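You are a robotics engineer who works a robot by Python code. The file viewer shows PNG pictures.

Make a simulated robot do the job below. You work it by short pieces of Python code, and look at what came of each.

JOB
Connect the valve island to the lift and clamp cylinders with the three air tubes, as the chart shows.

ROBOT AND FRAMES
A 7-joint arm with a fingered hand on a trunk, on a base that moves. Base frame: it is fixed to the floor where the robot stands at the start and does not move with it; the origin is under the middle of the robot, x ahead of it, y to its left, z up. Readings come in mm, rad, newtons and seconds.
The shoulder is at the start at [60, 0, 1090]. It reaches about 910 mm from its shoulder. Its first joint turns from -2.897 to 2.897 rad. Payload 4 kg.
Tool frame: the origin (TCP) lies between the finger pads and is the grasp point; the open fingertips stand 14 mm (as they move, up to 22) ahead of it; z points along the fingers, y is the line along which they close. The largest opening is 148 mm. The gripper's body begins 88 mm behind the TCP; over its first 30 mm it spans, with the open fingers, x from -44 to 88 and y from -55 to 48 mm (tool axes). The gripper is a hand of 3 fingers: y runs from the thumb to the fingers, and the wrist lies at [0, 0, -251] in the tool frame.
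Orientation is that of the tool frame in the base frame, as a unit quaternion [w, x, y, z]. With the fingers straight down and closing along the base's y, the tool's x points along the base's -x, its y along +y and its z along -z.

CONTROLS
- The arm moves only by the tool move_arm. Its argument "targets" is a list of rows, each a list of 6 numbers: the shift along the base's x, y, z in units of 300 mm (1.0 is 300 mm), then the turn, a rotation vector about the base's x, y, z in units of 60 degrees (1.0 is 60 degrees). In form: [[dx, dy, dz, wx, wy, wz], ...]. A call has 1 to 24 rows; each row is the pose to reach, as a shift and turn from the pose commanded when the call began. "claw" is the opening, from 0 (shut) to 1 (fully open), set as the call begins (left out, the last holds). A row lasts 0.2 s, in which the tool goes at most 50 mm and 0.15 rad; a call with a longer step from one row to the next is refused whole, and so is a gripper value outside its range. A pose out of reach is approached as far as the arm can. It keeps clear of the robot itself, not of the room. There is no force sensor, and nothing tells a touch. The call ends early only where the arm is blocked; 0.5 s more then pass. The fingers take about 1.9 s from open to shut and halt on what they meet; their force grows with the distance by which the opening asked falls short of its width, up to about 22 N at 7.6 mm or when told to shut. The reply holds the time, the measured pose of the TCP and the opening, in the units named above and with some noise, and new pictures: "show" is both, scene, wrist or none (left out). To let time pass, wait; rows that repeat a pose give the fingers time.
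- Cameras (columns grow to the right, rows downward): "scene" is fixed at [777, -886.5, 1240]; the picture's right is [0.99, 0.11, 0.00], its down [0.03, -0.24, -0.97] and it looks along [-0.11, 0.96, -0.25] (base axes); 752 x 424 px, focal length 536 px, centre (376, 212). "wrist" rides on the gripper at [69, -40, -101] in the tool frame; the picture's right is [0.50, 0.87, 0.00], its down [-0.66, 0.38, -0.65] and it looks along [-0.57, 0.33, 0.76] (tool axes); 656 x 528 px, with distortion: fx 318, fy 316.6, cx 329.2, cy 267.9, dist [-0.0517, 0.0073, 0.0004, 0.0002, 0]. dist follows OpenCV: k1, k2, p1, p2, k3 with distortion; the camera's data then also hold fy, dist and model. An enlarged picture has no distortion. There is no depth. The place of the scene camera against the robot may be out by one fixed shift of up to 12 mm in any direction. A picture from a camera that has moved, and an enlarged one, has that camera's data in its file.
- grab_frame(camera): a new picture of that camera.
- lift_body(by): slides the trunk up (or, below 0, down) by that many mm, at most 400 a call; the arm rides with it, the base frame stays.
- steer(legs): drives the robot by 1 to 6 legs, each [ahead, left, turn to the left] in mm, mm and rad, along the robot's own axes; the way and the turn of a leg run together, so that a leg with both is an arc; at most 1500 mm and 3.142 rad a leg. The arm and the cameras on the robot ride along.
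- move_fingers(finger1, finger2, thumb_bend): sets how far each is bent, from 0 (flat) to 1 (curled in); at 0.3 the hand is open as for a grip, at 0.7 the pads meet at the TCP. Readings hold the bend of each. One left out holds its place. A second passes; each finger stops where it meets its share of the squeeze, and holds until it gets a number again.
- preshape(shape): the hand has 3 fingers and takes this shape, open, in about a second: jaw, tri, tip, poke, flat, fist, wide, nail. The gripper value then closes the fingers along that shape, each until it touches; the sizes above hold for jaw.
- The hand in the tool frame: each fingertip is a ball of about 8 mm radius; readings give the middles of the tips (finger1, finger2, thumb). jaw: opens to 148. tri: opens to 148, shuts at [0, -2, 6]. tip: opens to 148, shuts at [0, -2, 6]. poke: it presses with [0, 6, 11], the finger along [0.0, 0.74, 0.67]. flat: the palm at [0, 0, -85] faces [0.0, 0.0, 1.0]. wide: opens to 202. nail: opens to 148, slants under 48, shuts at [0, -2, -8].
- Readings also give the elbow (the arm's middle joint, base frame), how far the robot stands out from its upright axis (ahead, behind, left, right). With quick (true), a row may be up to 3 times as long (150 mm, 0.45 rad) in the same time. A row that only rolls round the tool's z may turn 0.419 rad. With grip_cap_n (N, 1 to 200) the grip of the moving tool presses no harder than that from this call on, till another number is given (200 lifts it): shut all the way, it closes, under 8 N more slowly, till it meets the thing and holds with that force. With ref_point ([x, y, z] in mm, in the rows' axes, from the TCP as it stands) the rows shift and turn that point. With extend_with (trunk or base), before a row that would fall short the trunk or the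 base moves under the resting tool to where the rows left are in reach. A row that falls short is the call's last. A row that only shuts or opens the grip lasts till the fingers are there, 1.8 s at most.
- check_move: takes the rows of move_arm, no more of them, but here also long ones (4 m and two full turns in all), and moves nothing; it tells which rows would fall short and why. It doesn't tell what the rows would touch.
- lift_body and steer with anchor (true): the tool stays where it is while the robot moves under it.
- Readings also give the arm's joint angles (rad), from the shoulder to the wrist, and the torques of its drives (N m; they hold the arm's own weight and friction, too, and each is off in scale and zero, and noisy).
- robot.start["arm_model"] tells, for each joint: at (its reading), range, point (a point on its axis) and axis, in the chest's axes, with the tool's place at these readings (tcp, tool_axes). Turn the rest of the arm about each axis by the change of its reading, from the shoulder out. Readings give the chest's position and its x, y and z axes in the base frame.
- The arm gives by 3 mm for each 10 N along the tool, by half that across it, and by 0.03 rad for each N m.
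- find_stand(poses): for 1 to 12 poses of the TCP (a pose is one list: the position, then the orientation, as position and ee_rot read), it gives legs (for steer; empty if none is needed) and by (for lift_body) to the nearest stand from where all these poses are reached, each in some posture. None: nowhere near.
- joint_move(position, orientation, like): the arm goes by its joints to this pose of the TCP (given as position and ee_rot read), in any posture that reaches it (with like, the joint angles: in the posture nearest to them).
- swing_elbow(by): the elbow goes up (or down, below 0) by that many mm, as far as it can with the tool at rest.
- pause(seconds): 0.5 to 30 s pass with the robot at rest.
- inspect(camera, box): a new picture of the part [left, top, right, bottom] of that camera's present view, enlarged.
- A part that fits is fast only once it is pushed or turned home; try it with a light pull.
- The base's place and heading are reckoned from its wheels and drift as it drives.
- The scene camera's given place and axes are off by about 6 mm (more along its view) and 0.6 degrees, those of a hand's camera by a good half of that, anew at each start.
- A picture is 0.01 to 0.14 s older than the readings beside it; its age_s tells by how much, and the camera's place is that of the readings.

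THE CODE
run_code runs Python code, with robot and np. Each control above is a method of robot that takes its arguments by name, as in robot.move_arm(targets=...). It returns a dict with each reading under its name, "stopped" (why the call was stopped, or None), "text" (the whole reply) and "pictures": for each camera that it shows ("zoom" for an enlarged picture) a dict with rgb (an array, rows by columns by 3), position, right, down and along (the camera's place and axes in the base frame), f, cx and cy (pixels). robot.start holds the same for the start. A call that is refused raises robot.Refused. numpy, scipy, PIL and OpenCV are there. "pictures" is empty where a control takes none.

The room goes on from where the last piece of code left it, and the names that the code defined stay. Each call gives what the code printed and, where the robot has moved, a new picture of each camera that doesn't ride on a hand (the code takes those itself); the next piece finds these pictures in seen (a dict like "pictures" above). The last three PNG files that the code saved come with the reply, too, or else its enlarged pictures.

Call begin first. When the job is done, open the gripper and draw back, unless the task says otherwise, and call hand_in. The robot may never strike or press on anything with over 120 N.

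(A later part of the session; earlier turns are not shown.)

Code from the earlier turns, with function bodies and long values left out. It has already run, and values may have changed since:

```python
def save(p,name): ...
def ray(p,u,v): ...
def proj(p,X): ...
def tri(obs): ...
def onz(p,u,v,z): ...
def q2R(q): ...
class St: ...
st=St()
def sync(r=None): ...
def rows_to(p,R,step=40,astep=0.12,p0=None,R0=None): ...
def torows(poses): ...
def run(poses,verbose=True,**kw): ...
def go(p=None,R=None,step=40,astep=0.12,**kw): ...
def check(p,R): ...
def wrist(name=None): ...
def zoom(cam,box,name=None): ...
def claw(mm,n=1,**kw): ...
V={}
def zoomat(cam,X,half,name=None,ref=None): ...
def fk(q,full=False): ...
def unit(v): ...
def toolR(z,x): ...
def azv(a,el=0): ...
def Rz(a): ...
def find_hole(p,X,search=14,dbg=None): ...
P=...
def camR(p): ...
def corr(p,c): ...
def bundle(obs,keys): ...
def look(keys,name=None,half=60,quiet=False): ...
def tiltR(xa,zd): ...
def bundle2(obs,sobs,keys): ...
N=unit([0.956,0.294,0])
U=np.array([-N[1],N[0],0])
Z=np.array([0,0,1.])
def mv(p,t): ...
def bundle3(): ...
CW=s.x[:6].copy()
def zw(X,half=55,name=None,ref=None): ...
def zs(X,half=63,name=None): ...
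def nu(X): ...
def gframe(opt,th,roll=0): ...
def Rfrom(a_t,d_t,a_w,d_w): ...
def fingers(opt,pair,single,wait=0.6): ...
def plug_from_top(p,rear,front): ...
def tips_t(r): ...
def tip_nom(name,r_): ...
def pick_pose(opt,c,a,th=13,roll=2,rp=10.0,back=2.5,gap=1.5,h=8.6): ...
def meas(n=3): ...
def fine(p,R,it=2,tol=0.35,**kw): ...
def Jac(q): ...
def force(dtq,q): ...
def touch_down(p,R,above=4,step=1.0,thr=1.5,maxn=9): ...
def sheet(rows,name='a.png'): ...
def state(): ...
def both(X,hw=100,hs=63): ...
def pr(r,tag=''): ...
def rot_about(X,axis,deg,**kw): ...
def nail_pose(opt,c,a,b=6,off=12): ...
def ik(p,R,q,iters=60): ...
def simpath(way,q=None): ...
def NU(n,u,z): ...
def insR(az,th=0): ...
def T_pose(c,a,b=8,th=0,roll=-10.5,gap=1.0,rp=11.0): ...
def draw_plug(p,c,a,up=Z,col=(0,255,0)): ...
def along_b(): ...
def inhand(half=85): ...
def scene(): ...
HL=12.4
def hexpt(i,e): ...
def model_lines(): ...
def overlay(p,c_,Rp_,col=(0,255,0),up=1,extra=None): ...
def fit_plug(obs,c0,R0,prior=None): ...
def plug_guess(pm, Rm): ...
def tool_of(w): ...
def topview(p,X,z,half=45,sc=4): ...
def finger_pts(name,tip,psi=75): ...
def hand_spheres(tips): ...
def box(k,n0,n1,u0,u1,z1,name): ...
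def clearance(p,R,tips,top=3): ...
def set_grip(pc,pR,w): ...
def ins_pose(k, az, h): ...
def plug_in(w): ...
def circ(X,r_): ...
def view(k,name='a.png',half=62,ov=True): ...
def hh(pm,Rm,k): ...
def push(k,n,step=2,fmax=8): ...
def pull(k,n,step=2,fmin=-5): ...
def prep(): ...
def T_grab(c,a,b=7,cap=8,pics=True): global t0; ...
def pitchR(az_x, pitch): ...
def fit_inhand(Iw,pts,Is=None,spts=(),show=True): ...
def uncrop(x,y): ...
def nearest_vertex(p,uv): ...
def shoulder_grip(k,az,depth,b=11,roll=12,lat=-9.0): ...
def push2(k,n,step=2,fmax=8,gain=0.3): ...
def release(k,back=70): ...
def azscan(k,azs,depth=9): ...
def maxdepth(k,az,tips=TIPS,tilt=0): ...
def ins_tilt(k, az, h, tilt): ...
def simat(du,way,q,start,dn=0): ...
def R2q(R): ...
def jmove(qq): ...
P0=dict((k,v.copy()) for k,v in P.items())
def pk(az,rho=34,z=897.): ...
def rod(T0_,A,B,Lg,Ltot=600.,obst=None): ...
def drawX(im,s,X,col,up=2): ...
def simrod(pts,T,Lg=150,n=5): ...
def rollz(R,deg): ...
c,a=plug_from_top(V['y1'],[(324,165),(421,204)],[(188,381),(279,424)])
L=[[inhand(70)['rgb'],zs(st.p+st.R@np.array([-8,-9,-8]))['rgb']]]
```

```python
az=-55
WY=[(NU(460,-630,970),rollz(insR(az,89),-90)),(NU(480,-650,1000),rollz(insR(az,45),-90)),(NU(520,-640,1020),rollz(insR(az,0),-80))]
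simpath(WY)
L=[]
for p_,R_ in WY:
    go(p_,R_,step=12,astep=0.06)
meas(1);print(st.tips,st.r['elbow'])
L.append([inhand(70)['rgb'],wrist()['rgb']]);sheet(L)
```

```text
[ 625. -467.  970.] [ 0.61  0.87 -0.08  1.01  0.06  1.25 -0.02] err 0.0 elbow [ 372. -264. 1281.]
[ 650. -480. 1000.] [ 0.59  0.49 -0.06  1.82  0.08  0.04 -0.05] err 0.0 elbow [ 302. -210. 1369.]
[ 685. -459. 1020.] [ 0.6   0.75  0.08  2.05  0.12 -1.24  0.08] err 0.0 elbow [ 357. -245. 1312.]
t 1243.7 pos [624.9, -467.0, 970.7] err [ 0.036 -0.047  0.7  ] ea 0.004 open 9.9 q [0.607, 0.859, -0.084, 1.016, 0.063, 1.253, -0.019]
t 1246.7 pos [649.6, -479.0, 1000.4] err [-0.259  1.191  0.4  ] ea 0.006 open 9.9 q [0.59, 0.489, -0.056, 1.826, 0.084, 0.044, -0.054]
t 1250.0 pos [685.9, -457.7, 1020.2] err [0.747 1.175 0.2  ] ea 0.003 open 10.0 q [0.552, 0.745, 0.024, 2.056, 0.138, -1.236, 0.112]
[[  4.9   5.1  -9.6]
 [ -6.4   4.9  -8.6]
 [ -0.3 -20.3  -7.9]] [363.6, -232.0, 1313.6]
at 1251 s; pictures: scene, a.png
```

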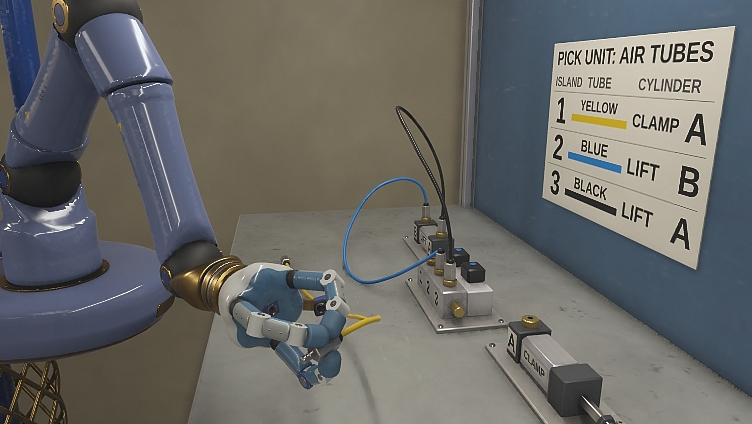

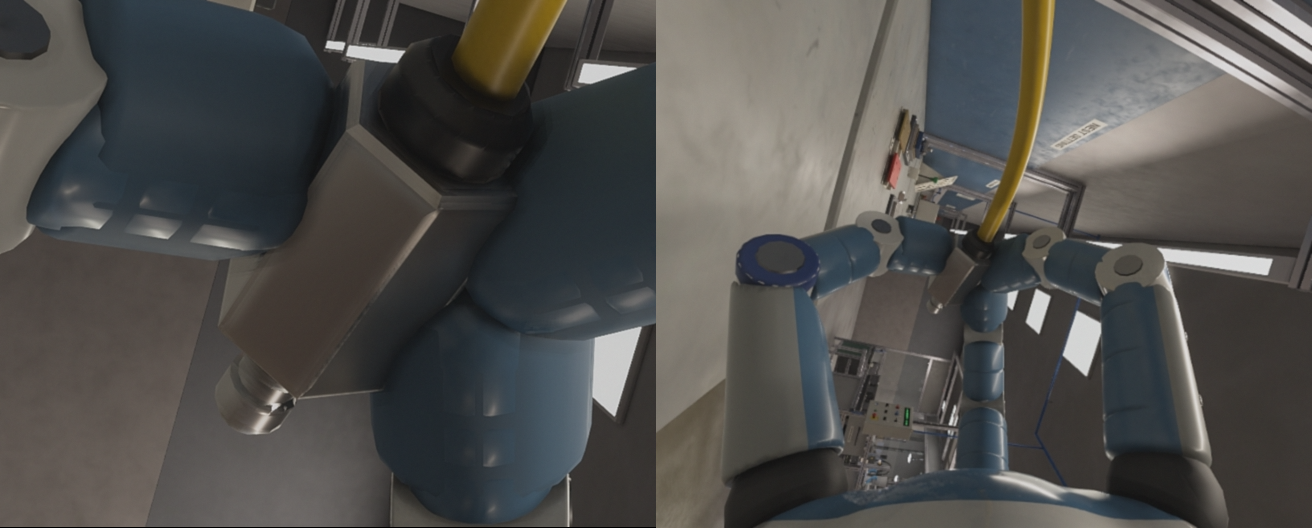

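```python
WY=[(NU(610,-600,1030),rollz(insR(-50),-45)),(NU(700,-540,1040),rollz(insR(-48),-10))]
simpath(WY+[(P['cA']+[0,0,85],insR(-48))])
L=[]
for p_,R_ in WY:
    go(p_,R_,step=12,astep=0.06);L.append([wrist()['rgb'],scene()['rgb']])
meas(1);print(st.tips,st.r['elbow']);sheet(L)
```

```text
[ 759. -394. 1030.] [ 0.58  0.79  0.26  1.92  0.19 -1.17  0.52] err 0.0 elbow [ 370. -239. 1302.]
[ 828. -310. 1040.] [ 0.55  0.9   0.51  1.76  0.33 -1.16  0.85] err 0.0 elbow [ 395. -234. 1276.]
[ 898. -230. 1029.] [ 0.37  1.07  0.59  1.45  0.45 -1.16  0.82] err 0.0 elbow [ 440. -195. 1225.]
t 1253.2 pos [759.6, -393.9, 1030.7] err [0.181 0.287 0.7  ] ea 0.005 open 10.0 q [0.576, 0.787, 0.258, 1.929, 0.194, -1.168, 0.522]
t 1255.8 pos [827.8, -309.8, 1039.7] err [-0.006  0.582 -0.3  ] ea 0.005 open 10.0 q [0.552, 0.892, 0.517, 1.763, 0.33, -1.162, 0.848]
[[  5.    4.6  -9.3]
 [ -5.1   4.   -9.5]
 [ -0.3 -20.3  -7.9]] [395.3, -235.8, 1277.3]
at 1257 s; pictures: scene, a.png
```

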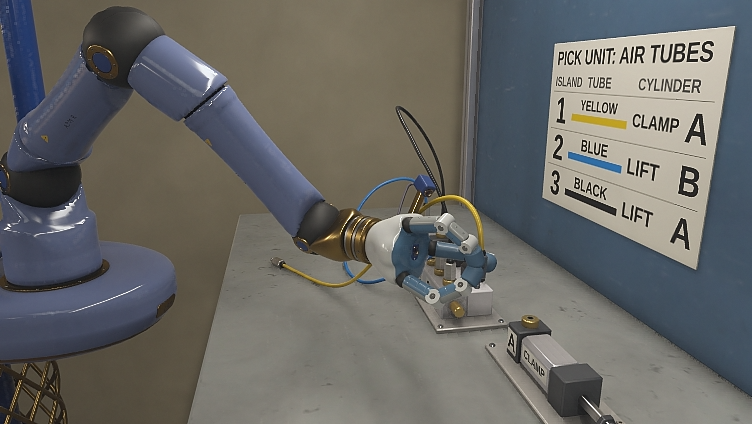

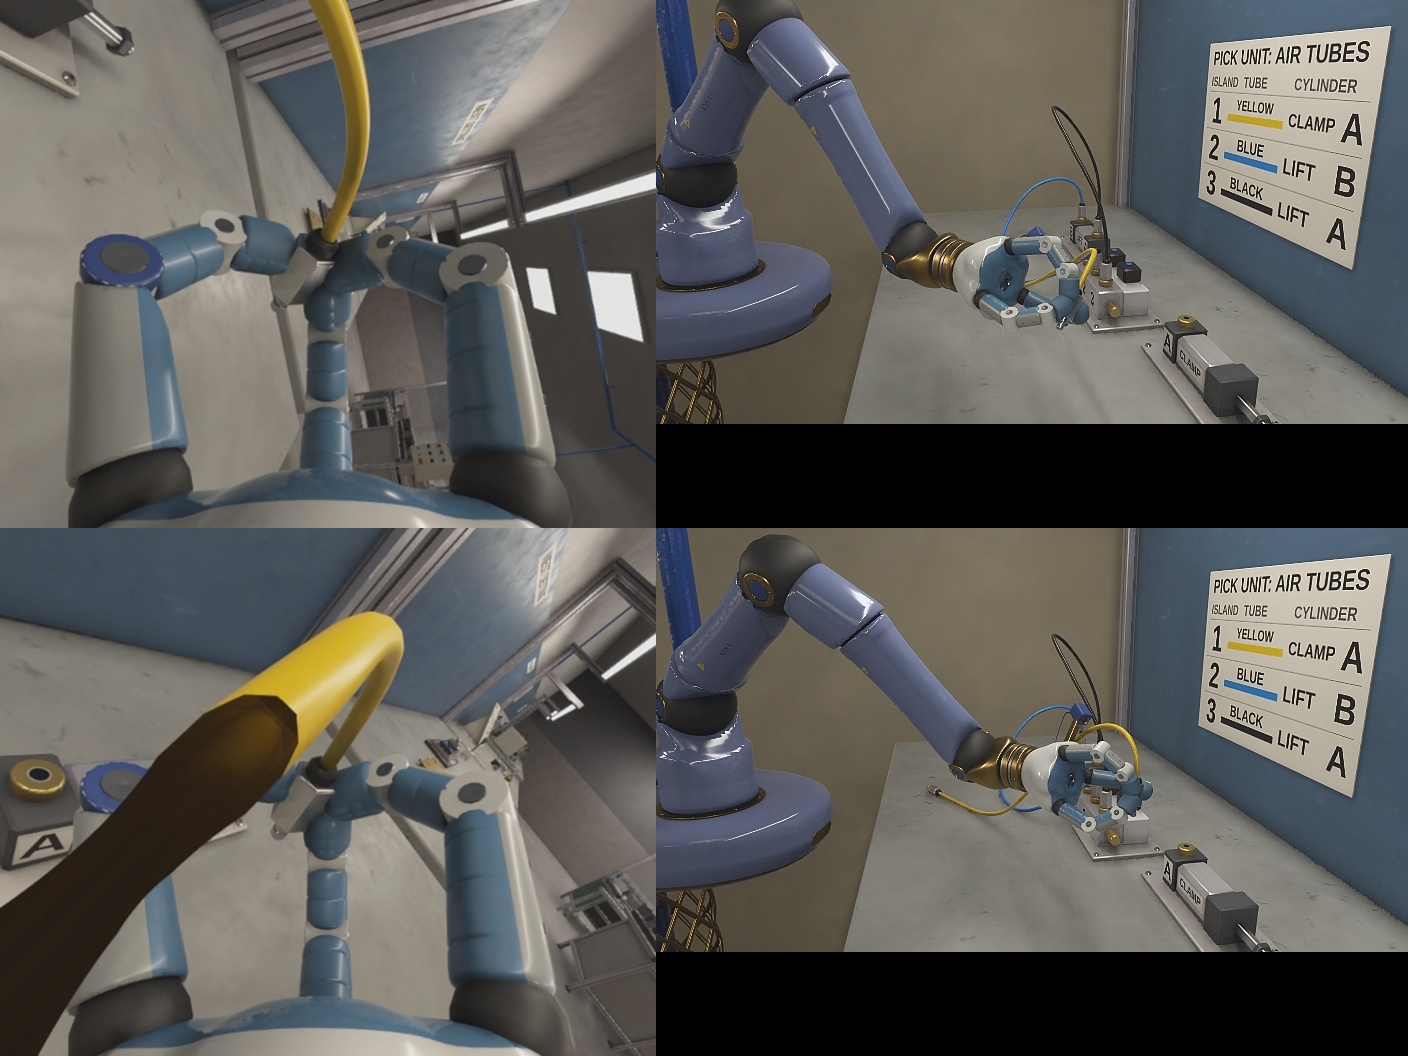

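```python
K='cA'
print(clearance(P[K]+[0,0,85],insR(-48),st.tips))
go(P[K]+[0,0,85],insR(-48),step=10,astep=0.05);meas(2);print(st.tips)
Iw=inhand(70);Is=zs(st.p+st.R@np.array([-12,-9,-8]));sheet([[Iw['rgb'],Is['rgb']],[wrist()['rgb'],zs(st.p-N*60,200)['rgb']]])
```

```text
[(13.7, 'port3', 'wrist'), (43.8, 'portcA', 'finger2.2'), (44.7, 'port2', 'wrist')]
t 1259.8 pos [897.5, -229.2, 1029.0] err [-0.361  1.292 -0.143] ea 0.007 open 10.0 q [0.372, 1.063, 0.583, 1.461, 0.452, -1.154, 0.819]
[[  5.    4.6  -9.3]
 [ -5.1   4.   -9.5]
 [ -0.3 -20.3  -7.9]]
at 1261 s; pictures: scene, a.png
```

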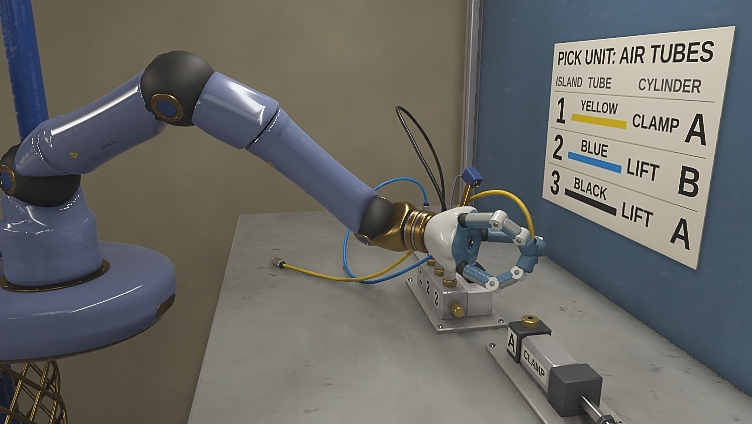

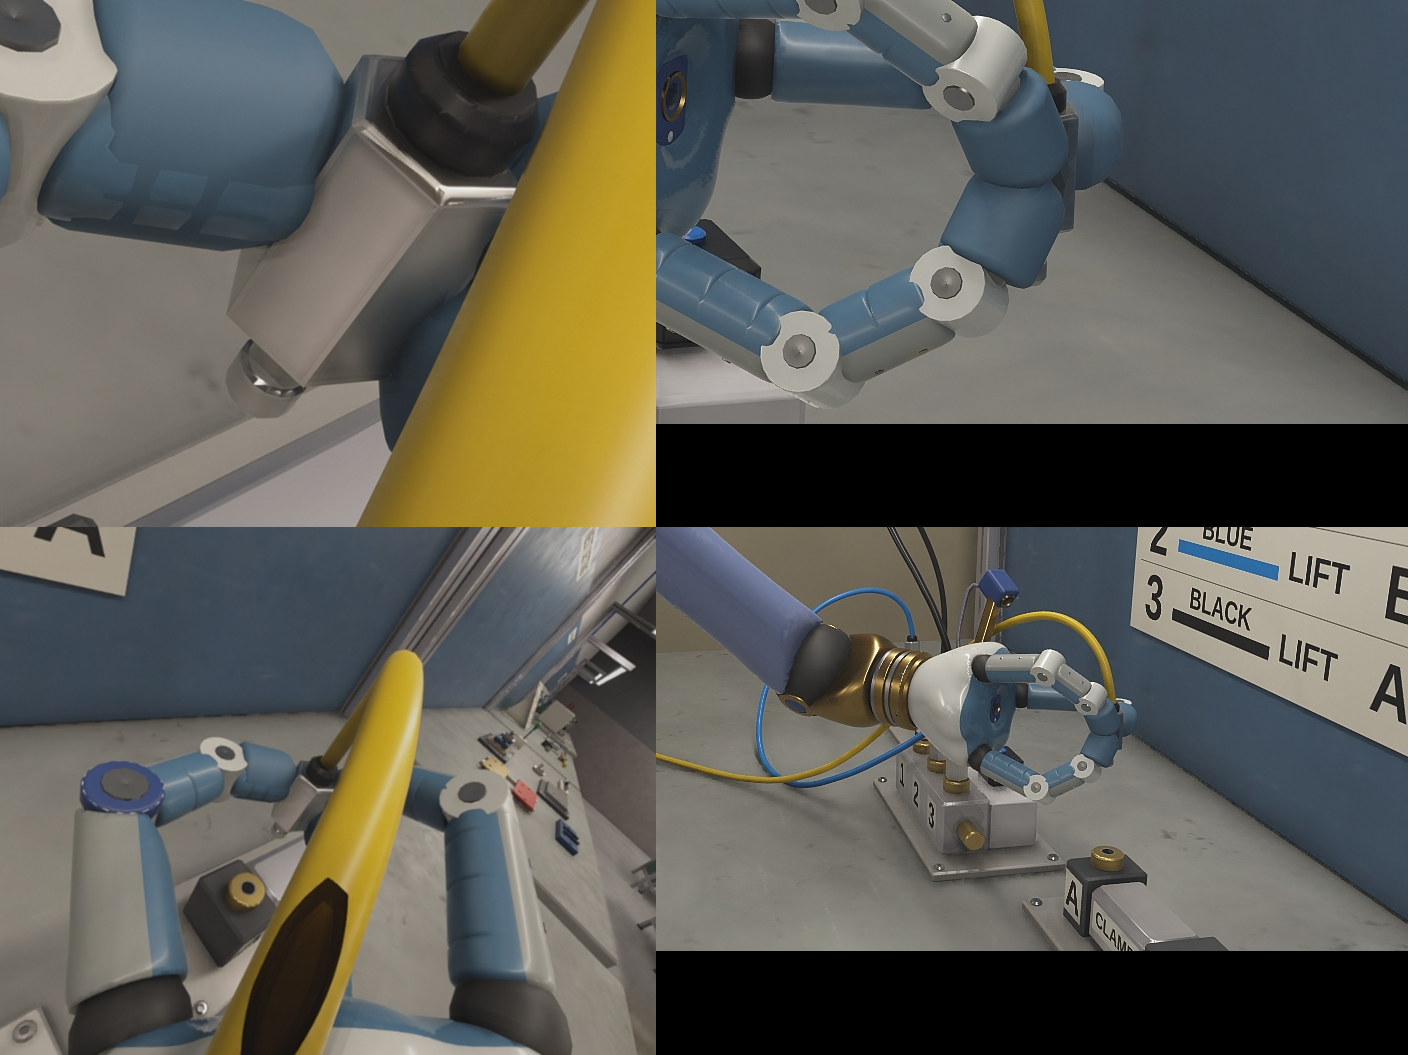

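```python
pc,pR=fit_inhand(Iw,{(2,-1):(358,123),(1,-1):(441,202),(2,1):(226,315),(1,1):(302,386),(3,-1):(364,56),HL+8.3:(272,366)},Is,[])
print(st.gR)
for az in (-38,-42,-46,-50):
    print(az,[maxdepth(K,az,st.tips,t) for t in (0,3,5)],clearance(*ins_pose(K,az,-6),st.tips))
```

```text
res [-0.11  0.03  0.1  -0.09 -0.03  0.07 -0.07 -0.    0.06  0.05  0.04 -0.06]
grip centre [-2.103 -7.873 -7.612] axis [-1.    -0.019  0.005]
[[-0.019  0.005 -1.   ]
 [ 0.864 -0.503 -0.019]
 [-0.503 -0.864  0.005]]
-38 [(np.float64(2.0), ('capcA', 'finger2.1')), (np.float64(3.0), ('capcA', 'finger2.1')), (np.float64(4.0), ('capcA', 'finger2.1'))] [(-2.6, 'capcA', 'finger2.1'), (1.8, 'barrelC', 'finger2.1'), (2.1, 'portcA', 'finger2.0')]
-42 [(np.float64(2.5), ('capcA', 'finger2.1')), (np.float64(4.0), ('capcA', 'finger2.1')), (np.float64(5.0), ('capcA', 'finger2.1'))] [(-2.3, 'capcA', 'finger2.1'), (2.1, 'portcA', 'finger2.0'), (2.8, 'barrelC', 'finger2.1')]
-46 [(np.float64(3.5), ('capcA', 'finger2.1')), (np.float64(5.0), ('capcA', 'finger2.1')), (np.float64(5.5), ('capcA', 'finger2.1'))] [(-2.1, 'capcA', 'finger2.1'), (2.1, 'portcA', 'finger2.0'), (3.9, 'barrelC', 'finger2.1')]
-50 [(np.float64(4.0), ('capcA', 'finger2.1')), (np.float64(5.0), ('capcA', 'finger2.1')), (np.float64(6.0), ('capcA', 'finger2.1'))] [(-1.8, 'capcA', 'finger2.1'), (2.1, 'portcA', 'finger2.0'), (5.2, 'barrelC', 'finger2.1')]
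at 1261 s; pictures: a.png
```

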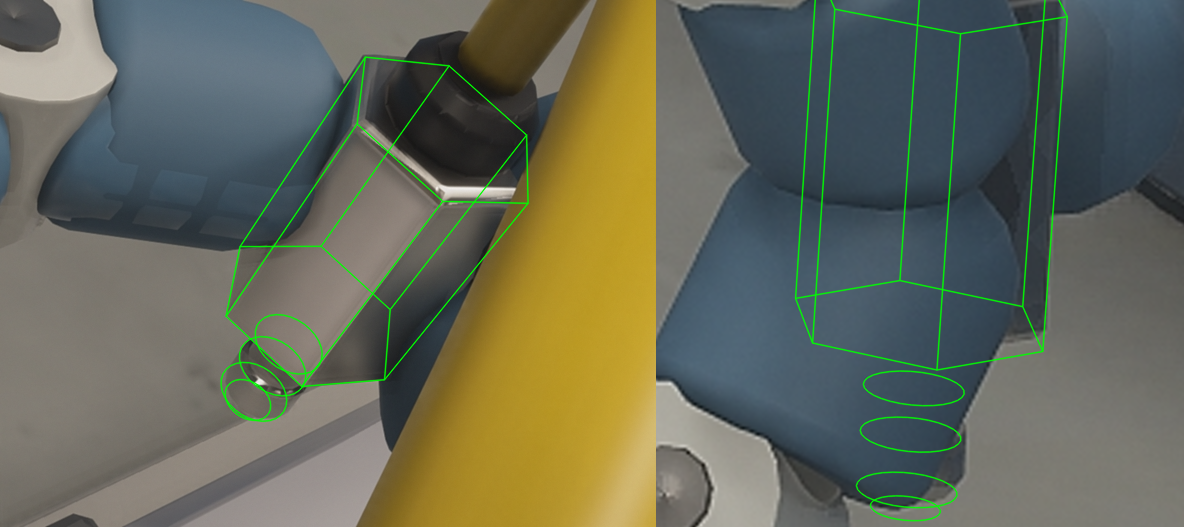

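```python
AZ=-48
print(clearance(*ins_tilt(K,AZ,-6,5),st.tips,8))
go(*ins_tilt(K,AZ,25,3),step=8,astep=0.04)
fine(*ins_tilt(K,AZ,10,4),step=6)
view(K);
```

```text
[(-0.1, 'capcA', 'finger2.1'), (2.2, 'portcA', 'finger2.0'), (6.0, 'barrelC', 'finger2.1'), (11.7, 'manif', 'wrist'), (17.8, 'port3', 'wrist'), (22.2, 'silencer', 'wrist'), (27.0, 'valves', 'palm'), (35.6, 'table', 'finger2.2')]
t 1262.4 pos [901.3, -238.9, 998.5] err [0.146 0.936 0.471] ea 0.006 open 10.0 q [0.356, 1.124, 0.539, 1.421, 0.421, -1.148, 0.798]
fine [ 901.  -239.9  982.1] err [-0.414 -0.498 -1.035] rot err [0.257 0.116 0.346] q [0.349, 1.154, 0.525, 1.41, 0.407, -1.161, 0.805]
tip-port (n,u,z) [-1.748  0.84   9.734] tilt(n,u) deg [-2.98  -2.366]
  hole by wrist [-0.368  2.319  0.   ] dia 8.3
  hole by scene [-0.1   -0.035  0.   ]
at 1267 s; pictures: scene, a.png
```

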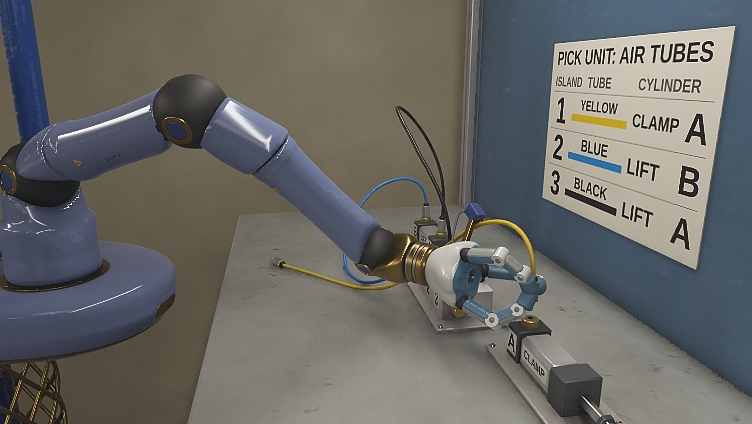

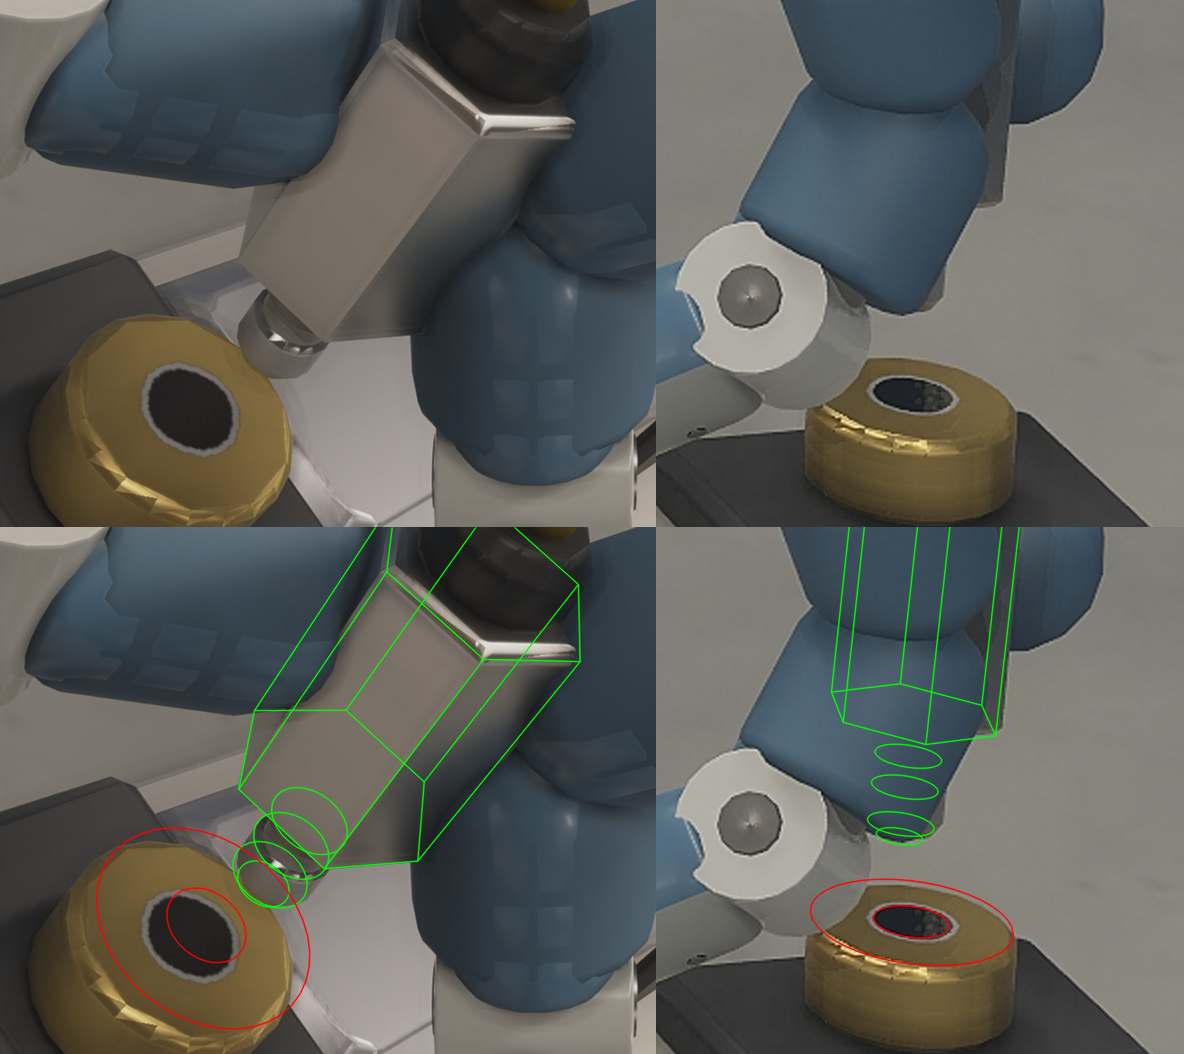

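```python
go(st.p+N*1.6+U*1.6-Z*7.5,step=4,verbose=False);meas(2)
view(K);
```

```text
tip-port (n,u,z) [-0.639  0.833  2.481] tilt(n,u) deg [-2.911 -2.436]
at 1269 s; pictures: scene, a.png
```

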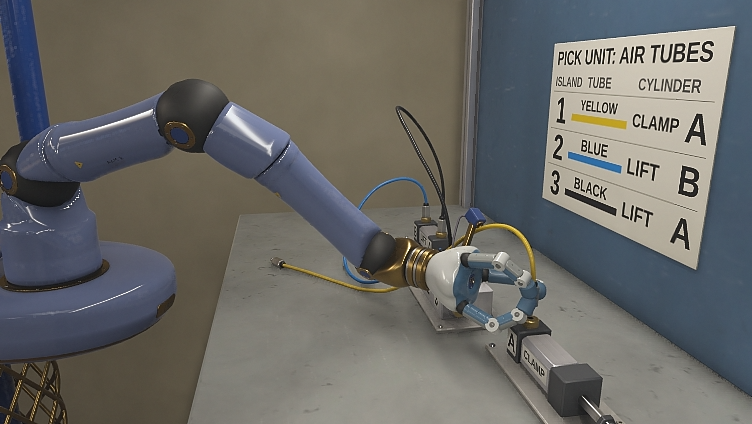

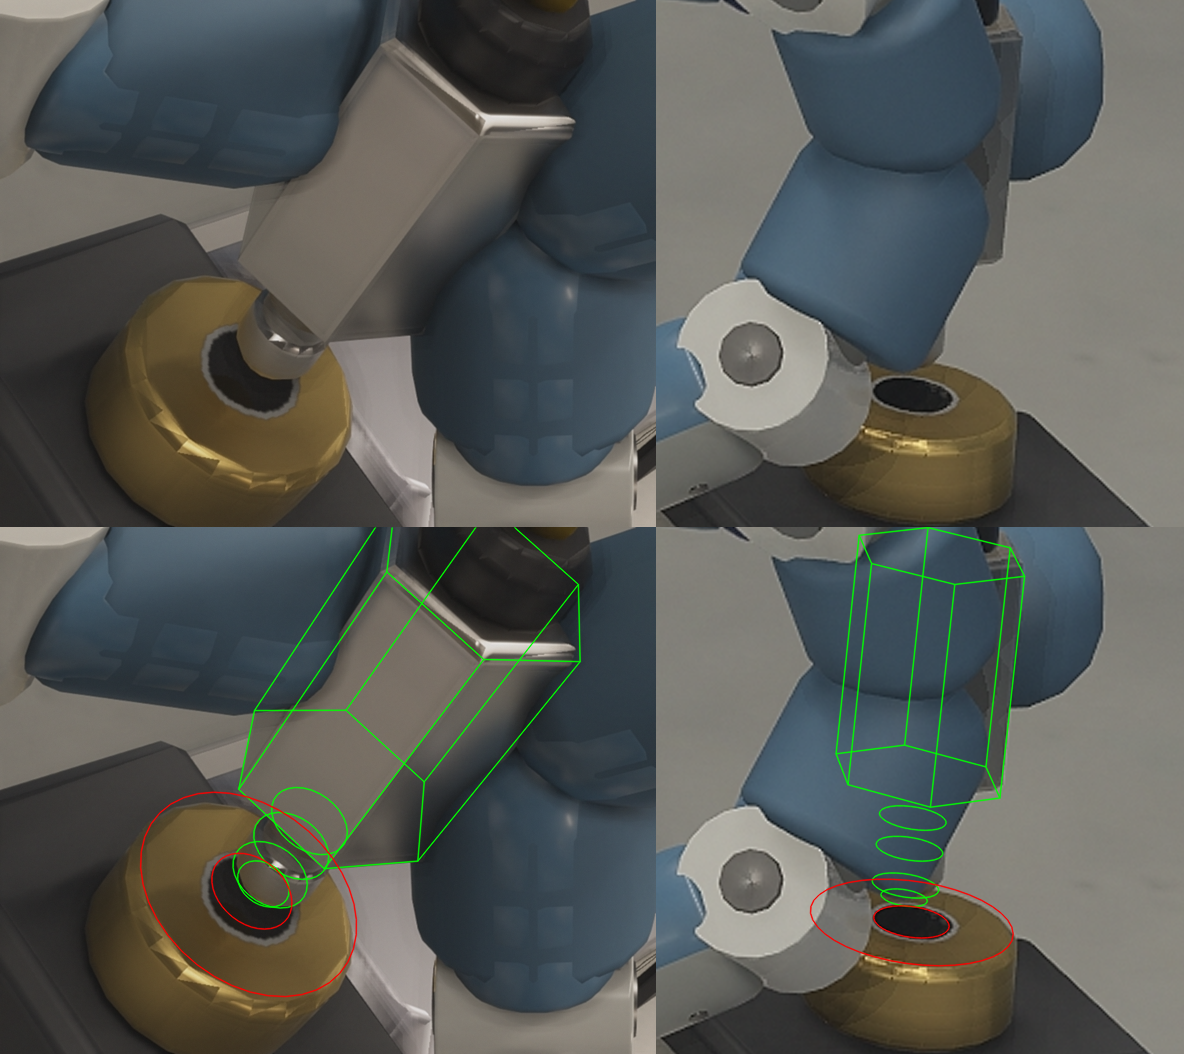

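```python
go(st.p+[0.3,0,0],verbose=False)
pm,Rm=meas(3);t0=st.tq.copy();print(hh(pm,Rm,K))
push(K,6,2,4.5)
print(clearance(*meas(2),st.tips))
view(K,ov=False);
```

```text
[-0.123  1.902  2.11 ]
cmd h -0.1 meas [0.7 0.5 0.3] F [ 0.1 -0.  -0.1] [[4.8, 5.3, -10.5], [-5.1, 4.0, -9.5], [-0.3, -20.3, -7.9]]
cmd h -2.1 meas [ 0.7  1.6 -0.5] F [ 0.2 -0.1 -0.1] [[4.8, 5.3, -10.5], [-5.1, 4.0, -9.5], [-0.3, -20.3, -7.9]]
cmd h -4.1 meas [-0.2  0.3 -3.6] F [ 0.8 -0.6  0.1] [[4.3, 3.8, -9.9], [-5.1, 4.0, -9.5], [-0.3, -20.3, -7.9]]
cmd h -6.1 meas [ 0.7  1.6 -5.4] F [ 0.3 -0.8  2.3] [[4.3, 3.8, -9.9], [-5.1, 4.0, -9.5], [-0.3, -20.3, -7.9]]
cmd h -8.1 meas [-0.1  1.7 -6. ] F [ 0.2 -0.5  4.2] [[4.3, 3.8, -9.9], [-5.1, 4.0, -9.5], [-0.3, -20.3, -7.9]]
cmd h -10.1 meas [-0.2  1.7 -6.5] F [ 0.3 -0.4  7.1] [[5.6, 5.2, -10.0], [-5.1, 4.0, -9.5], [-0.3, -20.3, -7.9]]
[(-0.9, 'capcA', 'finger2.1'), (1.5, 'portcA', 'finger2.0'), (6.3, 'barrelC', 'finger2.1')]
tip-port (n,u,z) [-0.627  1.466 -6.729] tilt(n,u) deg [-2.964 -2.439]
at 1281 s; pictures: scene, a.png
```

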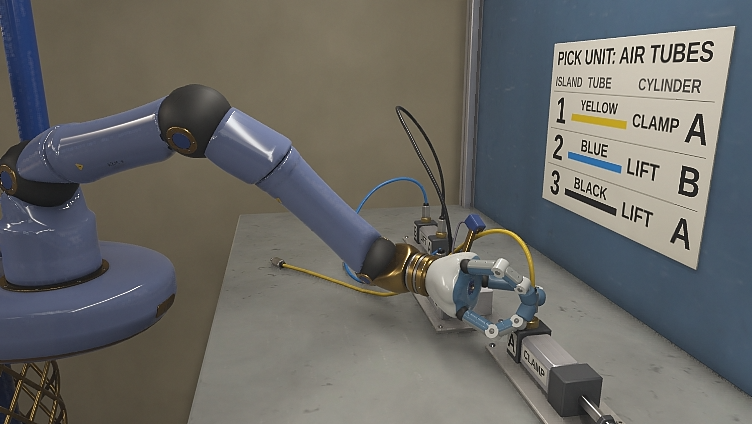

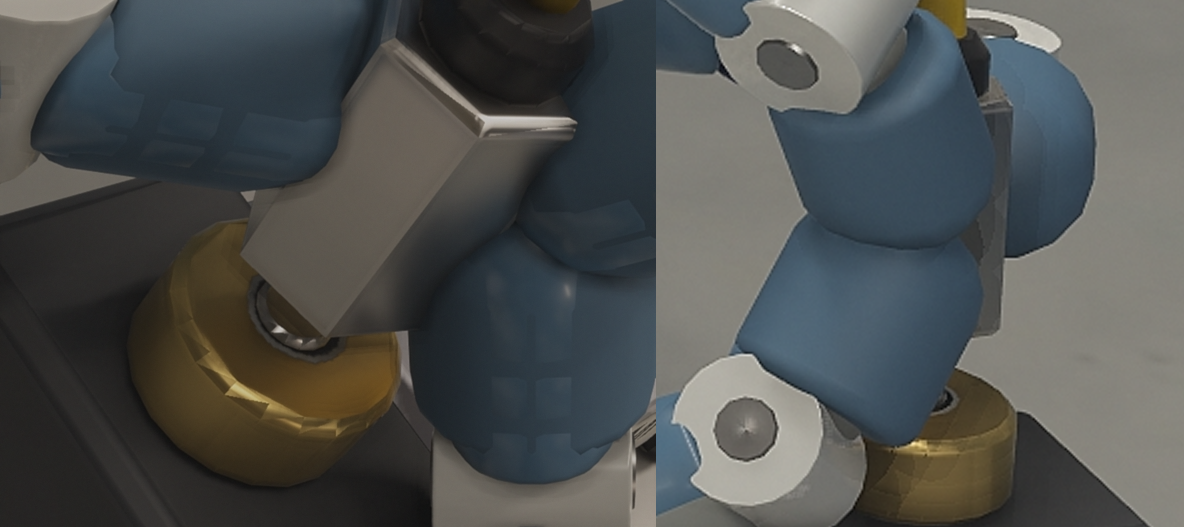

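```python
P[K]=P0[K]+N*0.2+U*1.5-Z*1.0
for i in range(2):
    rot_about(P[K]-Z*1,-st.R[:,2],2.2);pm,Rm=meas(2);F=force(st.tq-t0,st.r['joint angles']);print(hh(pm,Rm,K).round(1),nu(F).round(1),st.tips.round(1).tolist())
if F[2]<5.5: push(K,1,1.2,4.5)
view(K,ov=False);
```

```text
[-0.1  0.2 -6. ] [-0.8 -0.3  7.3] [[5.6, 5.2, -10.0], [-5.1, 4.0, -9.5], [-0.3, -20.3, -7.9]]
[ 0.3 -0.2 -5.8] [-0.1 -0.9  6. ] [[4.7, 4.1, -9.7], [-5.1, 4.0, -9.5], [-0.3, -20.3, -7.9]]
tip-port (n,u,z) [-0.449 -1.442 -7.049] tilt(n,u) deg [-5.894 -5.401]
at 1284 s; pictures: scene, a.png
```

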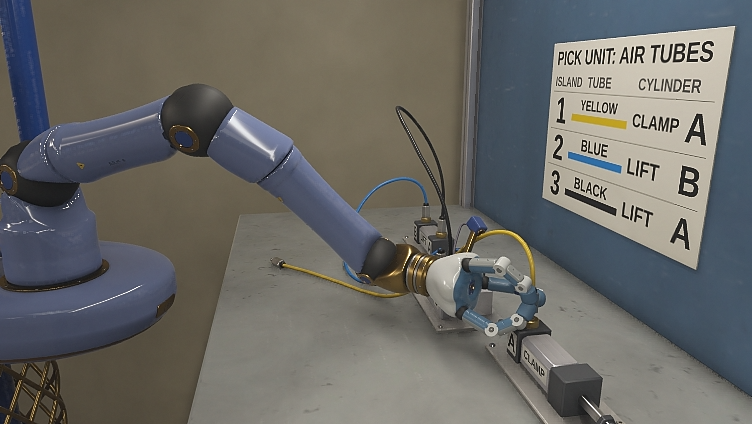

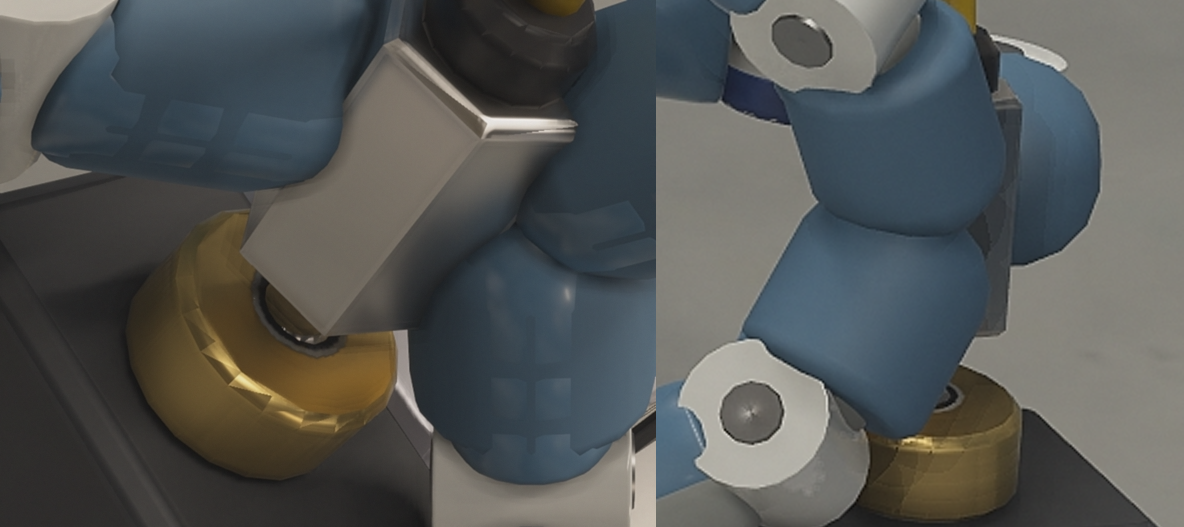

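```python
push(K,2,1.3,8.5)
z,zs_=view(K,ov=False)
w=corr(wrist(),CW);sheet([[z['rgb'],zs(P0[K]-N*20,63)['rgb']]])
```

```text
cmd h -10.4 meas [ 0.4 -0.4 -6. ] F [ 0.2 -0.1  7.6] [[6.5, 4.0, -9.7], [-5.1, 4.0, -9.5], [-0.3, -20.3, -7.9]]
cmd h -11.7 meas [-0.7 -0.5 -6.1] F [ 0.2 -0.1  7.9] [[6.5, 4.0, -9.7], [-5.1, 4.0, -9.5], [-0.3, -20.3, -7.9]]
tip-port (n,u,z) [-1.997 -0.235 -7.036] tilt(n,u) deg [-5.922 -5.407]
at 1286 s; pictures: scene, a.png
```

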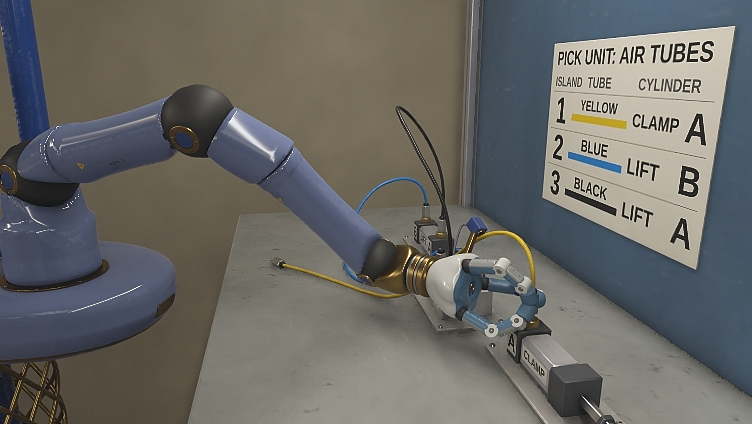

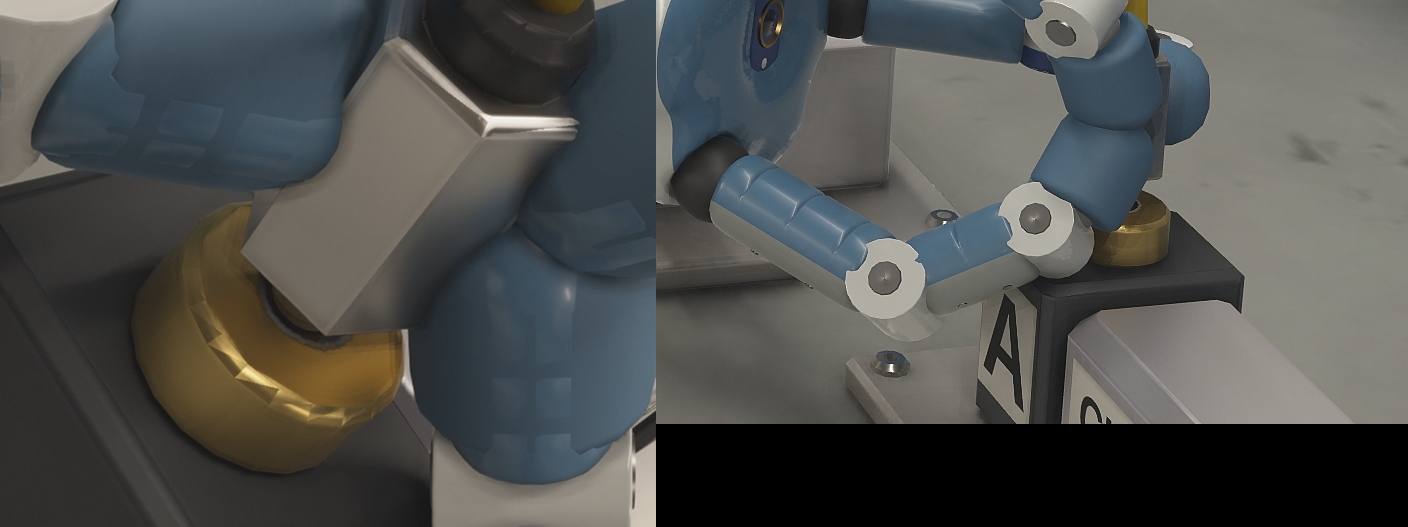

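```python
go(st.p+[0,0,3.5],verbose=False);pm,Rm=meas(2);print(nu(force(st.tq-t0,st.r['joint angles'])))
pr(claw(8,grip_cap_n=1));go(st.p+[0,0,1.0],verbose=False);pr(claw(18,grip_cap_n=3));meas(1)
go(st.p+[0,0,3.0],verbose=False);pr(claw(23,grip_cap_n=3))
pr(robot.move_fingers(thumb_bend=0.51));meas(1);print(clearance(st.p+[0,0,1],st.R,st.tips))
view(K,ov=False);
```

```text
[-0.985 -1.768  2.906]
 1288.5 nail 9.9 [0.75, 0.75, 0.56] [[5.5, 5.1, -9.4], [-6.2, 5.3, -7.4], [-0.4, -21.3, -7.2]]
 1290.5 nail 14.6 [0.73, 0.73, 0.57] [[10.8, 8.1, -7.4], [-9.4, 7.7, -8.5], [0.0, -20.8, -6.3]]
 1293.0 nail 18.7 [0.72, 0.72, 0.55] [[11.5, 9.5, -7.9], [-10.7, 8.4, -7.6], [0.0, -22.9, -7.9]]
 1294.1 fingers 24.9 [0.72, 0.72, 0.52] [[11.5, 9.5, -7.9], [-10.7, 8.4, -7.6], [0.5, -28.9, -6.4]]
[(-0.6, 'capcA', 'finger2.1'), (4.0, 'portcA', 'finger2.0'), (4.3, 'barrelC', 'finger2.1')]
tip-port (n,u,z) [ 0.423  0.599 -4.063] tilt(n,u) deg [-6.06  -5.447]
at 1295 s; pictures: scene, a.png
```

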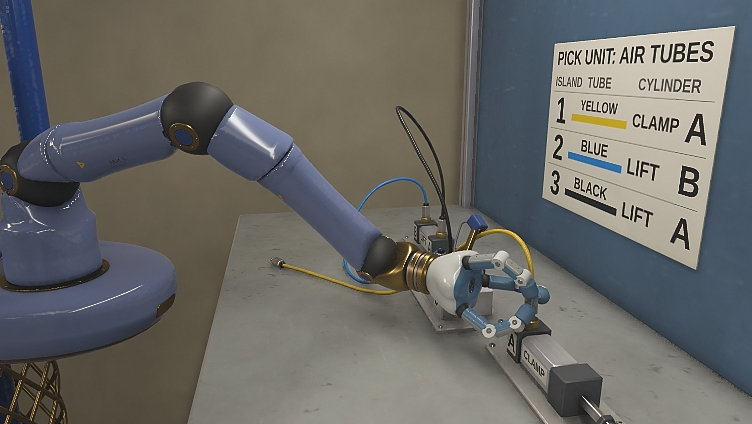

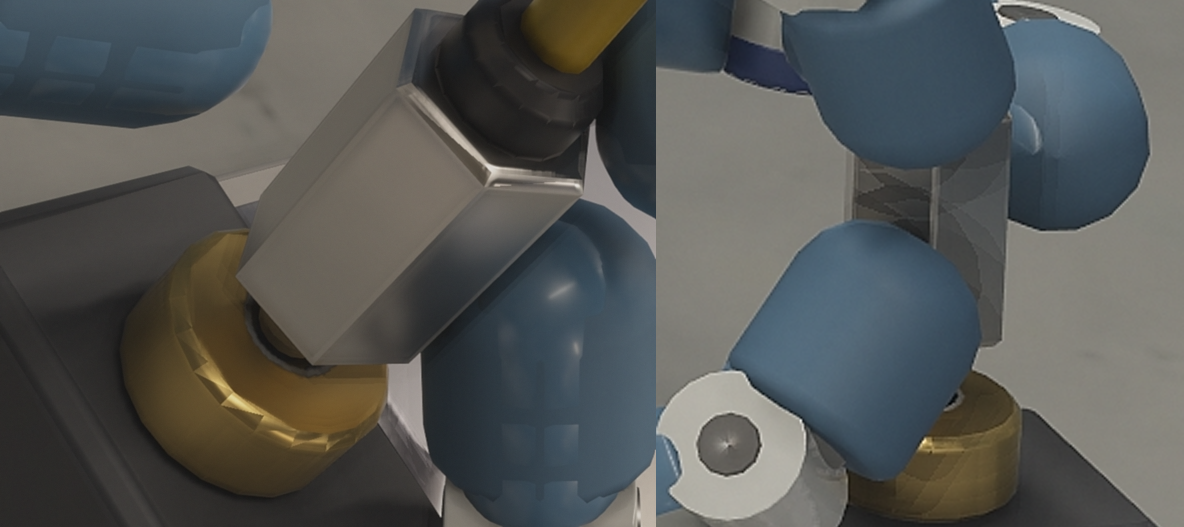

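```python
p1,R1=shoulder_grip(K,AZ,8.0,b=10.5,lat=-7.0)
go(st.p+[0,0,3]+st.R@np.array([0,1.5,0]),verbose=False)
pr(robot.move_fingers(finger1=0.69,finger2=0.69))
go(p1,R1,step=3,astep=.05)
pm,Rm=meas(3);t0=st.tq.copy();print(hh(pm,Rm,K),st.tips)
pr(claw(8,grip_cap_n=4));meas(1);print(nu(force(st.tq-t0,st.r['joint angles'])))
pr(claw(0,grip_cap_n=200));meas(2);print(nu(force(st.tq-t0,st.r['joint angles'])),st.tips)
view(K,ov=False);
```

```text
1296.4 fingers 22.3 [0.73, 0.73, 0.51] [[10.3, 5.5, -7.9], [-9.8, 5.5, -8.0], [-0.1, -29.8, -5.9]]
t 1297.1 pos [902.1, -236.5, 974.7] err [0.191 0.507 1.531] ea 0.004 open 21.0 q [0.311, 1.168, 0.478, 1.389, 0.419, -1.164, 0.712]
[ 0.108  0.344 -6.528] [[  7.967   4.633  -6.933]
 [ -8.733   5.067  -6.233]
 [ -0.1   -29.8    -5.9  ]]
 1299.4 nail 10.9 [0.74, 0.74, 0.55] [[7.3, 4.7, -8.7], [-6.6, 5.2, -7.0], [-0.1, -23.2, -6.8]]
[0.684 0.493 0.639]
 1300.8 nail 9.6 [0.75, 0.75, 0.55] [[6.0, 4.5, -8.9], [-5.2, 4.9, -8.9], [0.2, -20.7, -8.4]]
[0.931 0.002 2.009] [[  6.    4.5  -8.9]
 [ -5.2   4.9  -8.9]
 [  0.2 -20.7  -8.4]]
tip-port (n,u,z) [-0.551 -0.593 -8.489] tilt(n,u) deg [ 0.003 -0.081]
at 1302 s; pictures: scene, a.png
```

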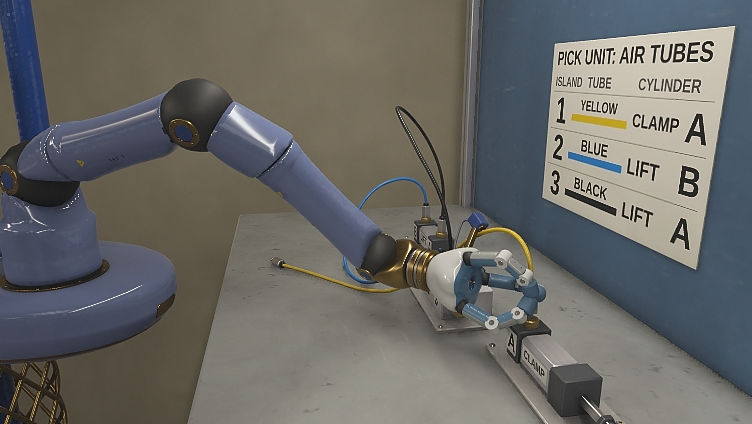

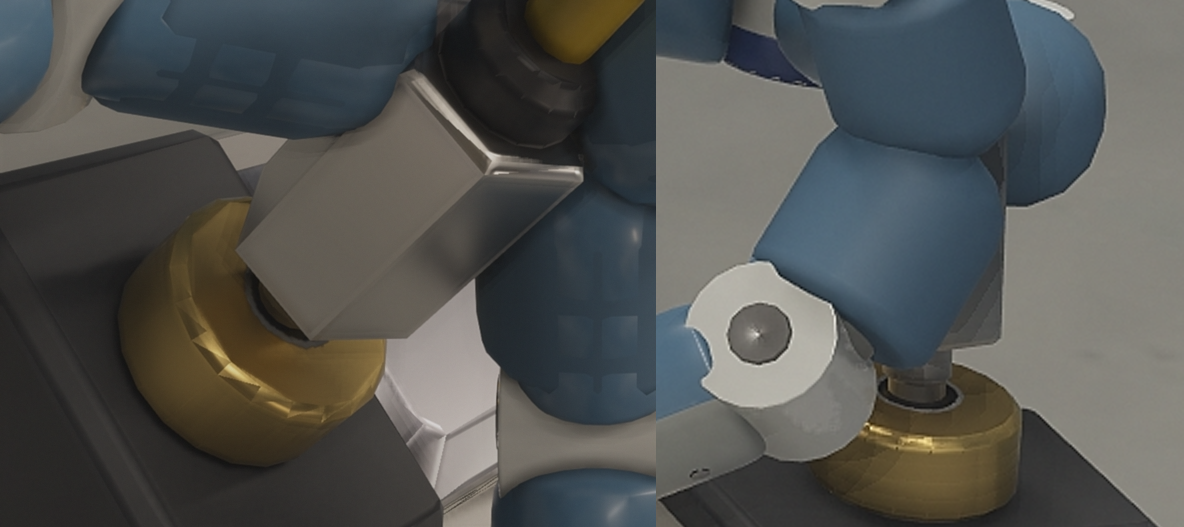

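```python
push2(K,9,2,20)
print(clearance(*meas(1),st.tips))
view(K,ov=False);
```

```text
cmd h -10.0 meas [ 0.6  0.4 -6.4] F [1.5 0.5 3.9] [[6.0, 4.5, -8.9], [-5.9, 5.0, -8.1], [0.2, -20.7, -8.4]]
cmd h -12.0 meas [ 0.8  0.5 -7. ] F [1.4 0.5 7.6] [[5.9, 5.2, -8.4], [-5.9, 5.0, -8.1], [-0.4, -20.6, -8.6]]
cmd h -14.0 meas [ 0.5  1.2 -7.9] F [1.  0.7 9.9] [[5.9, 5.2, -8.4], [-4.6, 7.3, -8.8], [-0.4, -20.6, -8.6]]
cmd h -16.0 meas [ 0.8  1.6 -8.3] F [ 1.  -0.1 13.2] [[6.0, 5.4, -8.2], [-4.6, 7.3, -8.8], [-0.4, -20.6, -8.6]]
cmd h -18.0 meas [ 0.7  1.  -9.4] F [ 0.5  0.3 17. ] [[6.5, 5.4, -7.8], [-3.7, 5.8, -7.7], [-0.4, -20.6, -8.6]]
cmd h -20.0 meas [ 0.6  0.9 -9.7] F [ 0.8  0.5 19.7] [[6.4, 4.1, -7.8], [-3.7, 5.8, -7.7], [-0.4, -20.6, -8.6]]
cmd h -22.0 meas [  1.5  -0.7 -10.5] F [ 0.1  0.2 21.3] [[6.4, 4.1, -7.8], [-3.7, 5.8, -7.7], [-0.4, -20.6, -8.6]]
[(3.4, 'capcA', 'finger2.1'), (5.5, 'portcA', 'finger2.1'), (9.0, 'barrelC', 'finger2.1')]
tip-port (n,u,z) [  0.687  -0.166 -11.104] tilt(n,u) deg [0.618 0.037]
at 1313 s; pictures: scene, a.png
```

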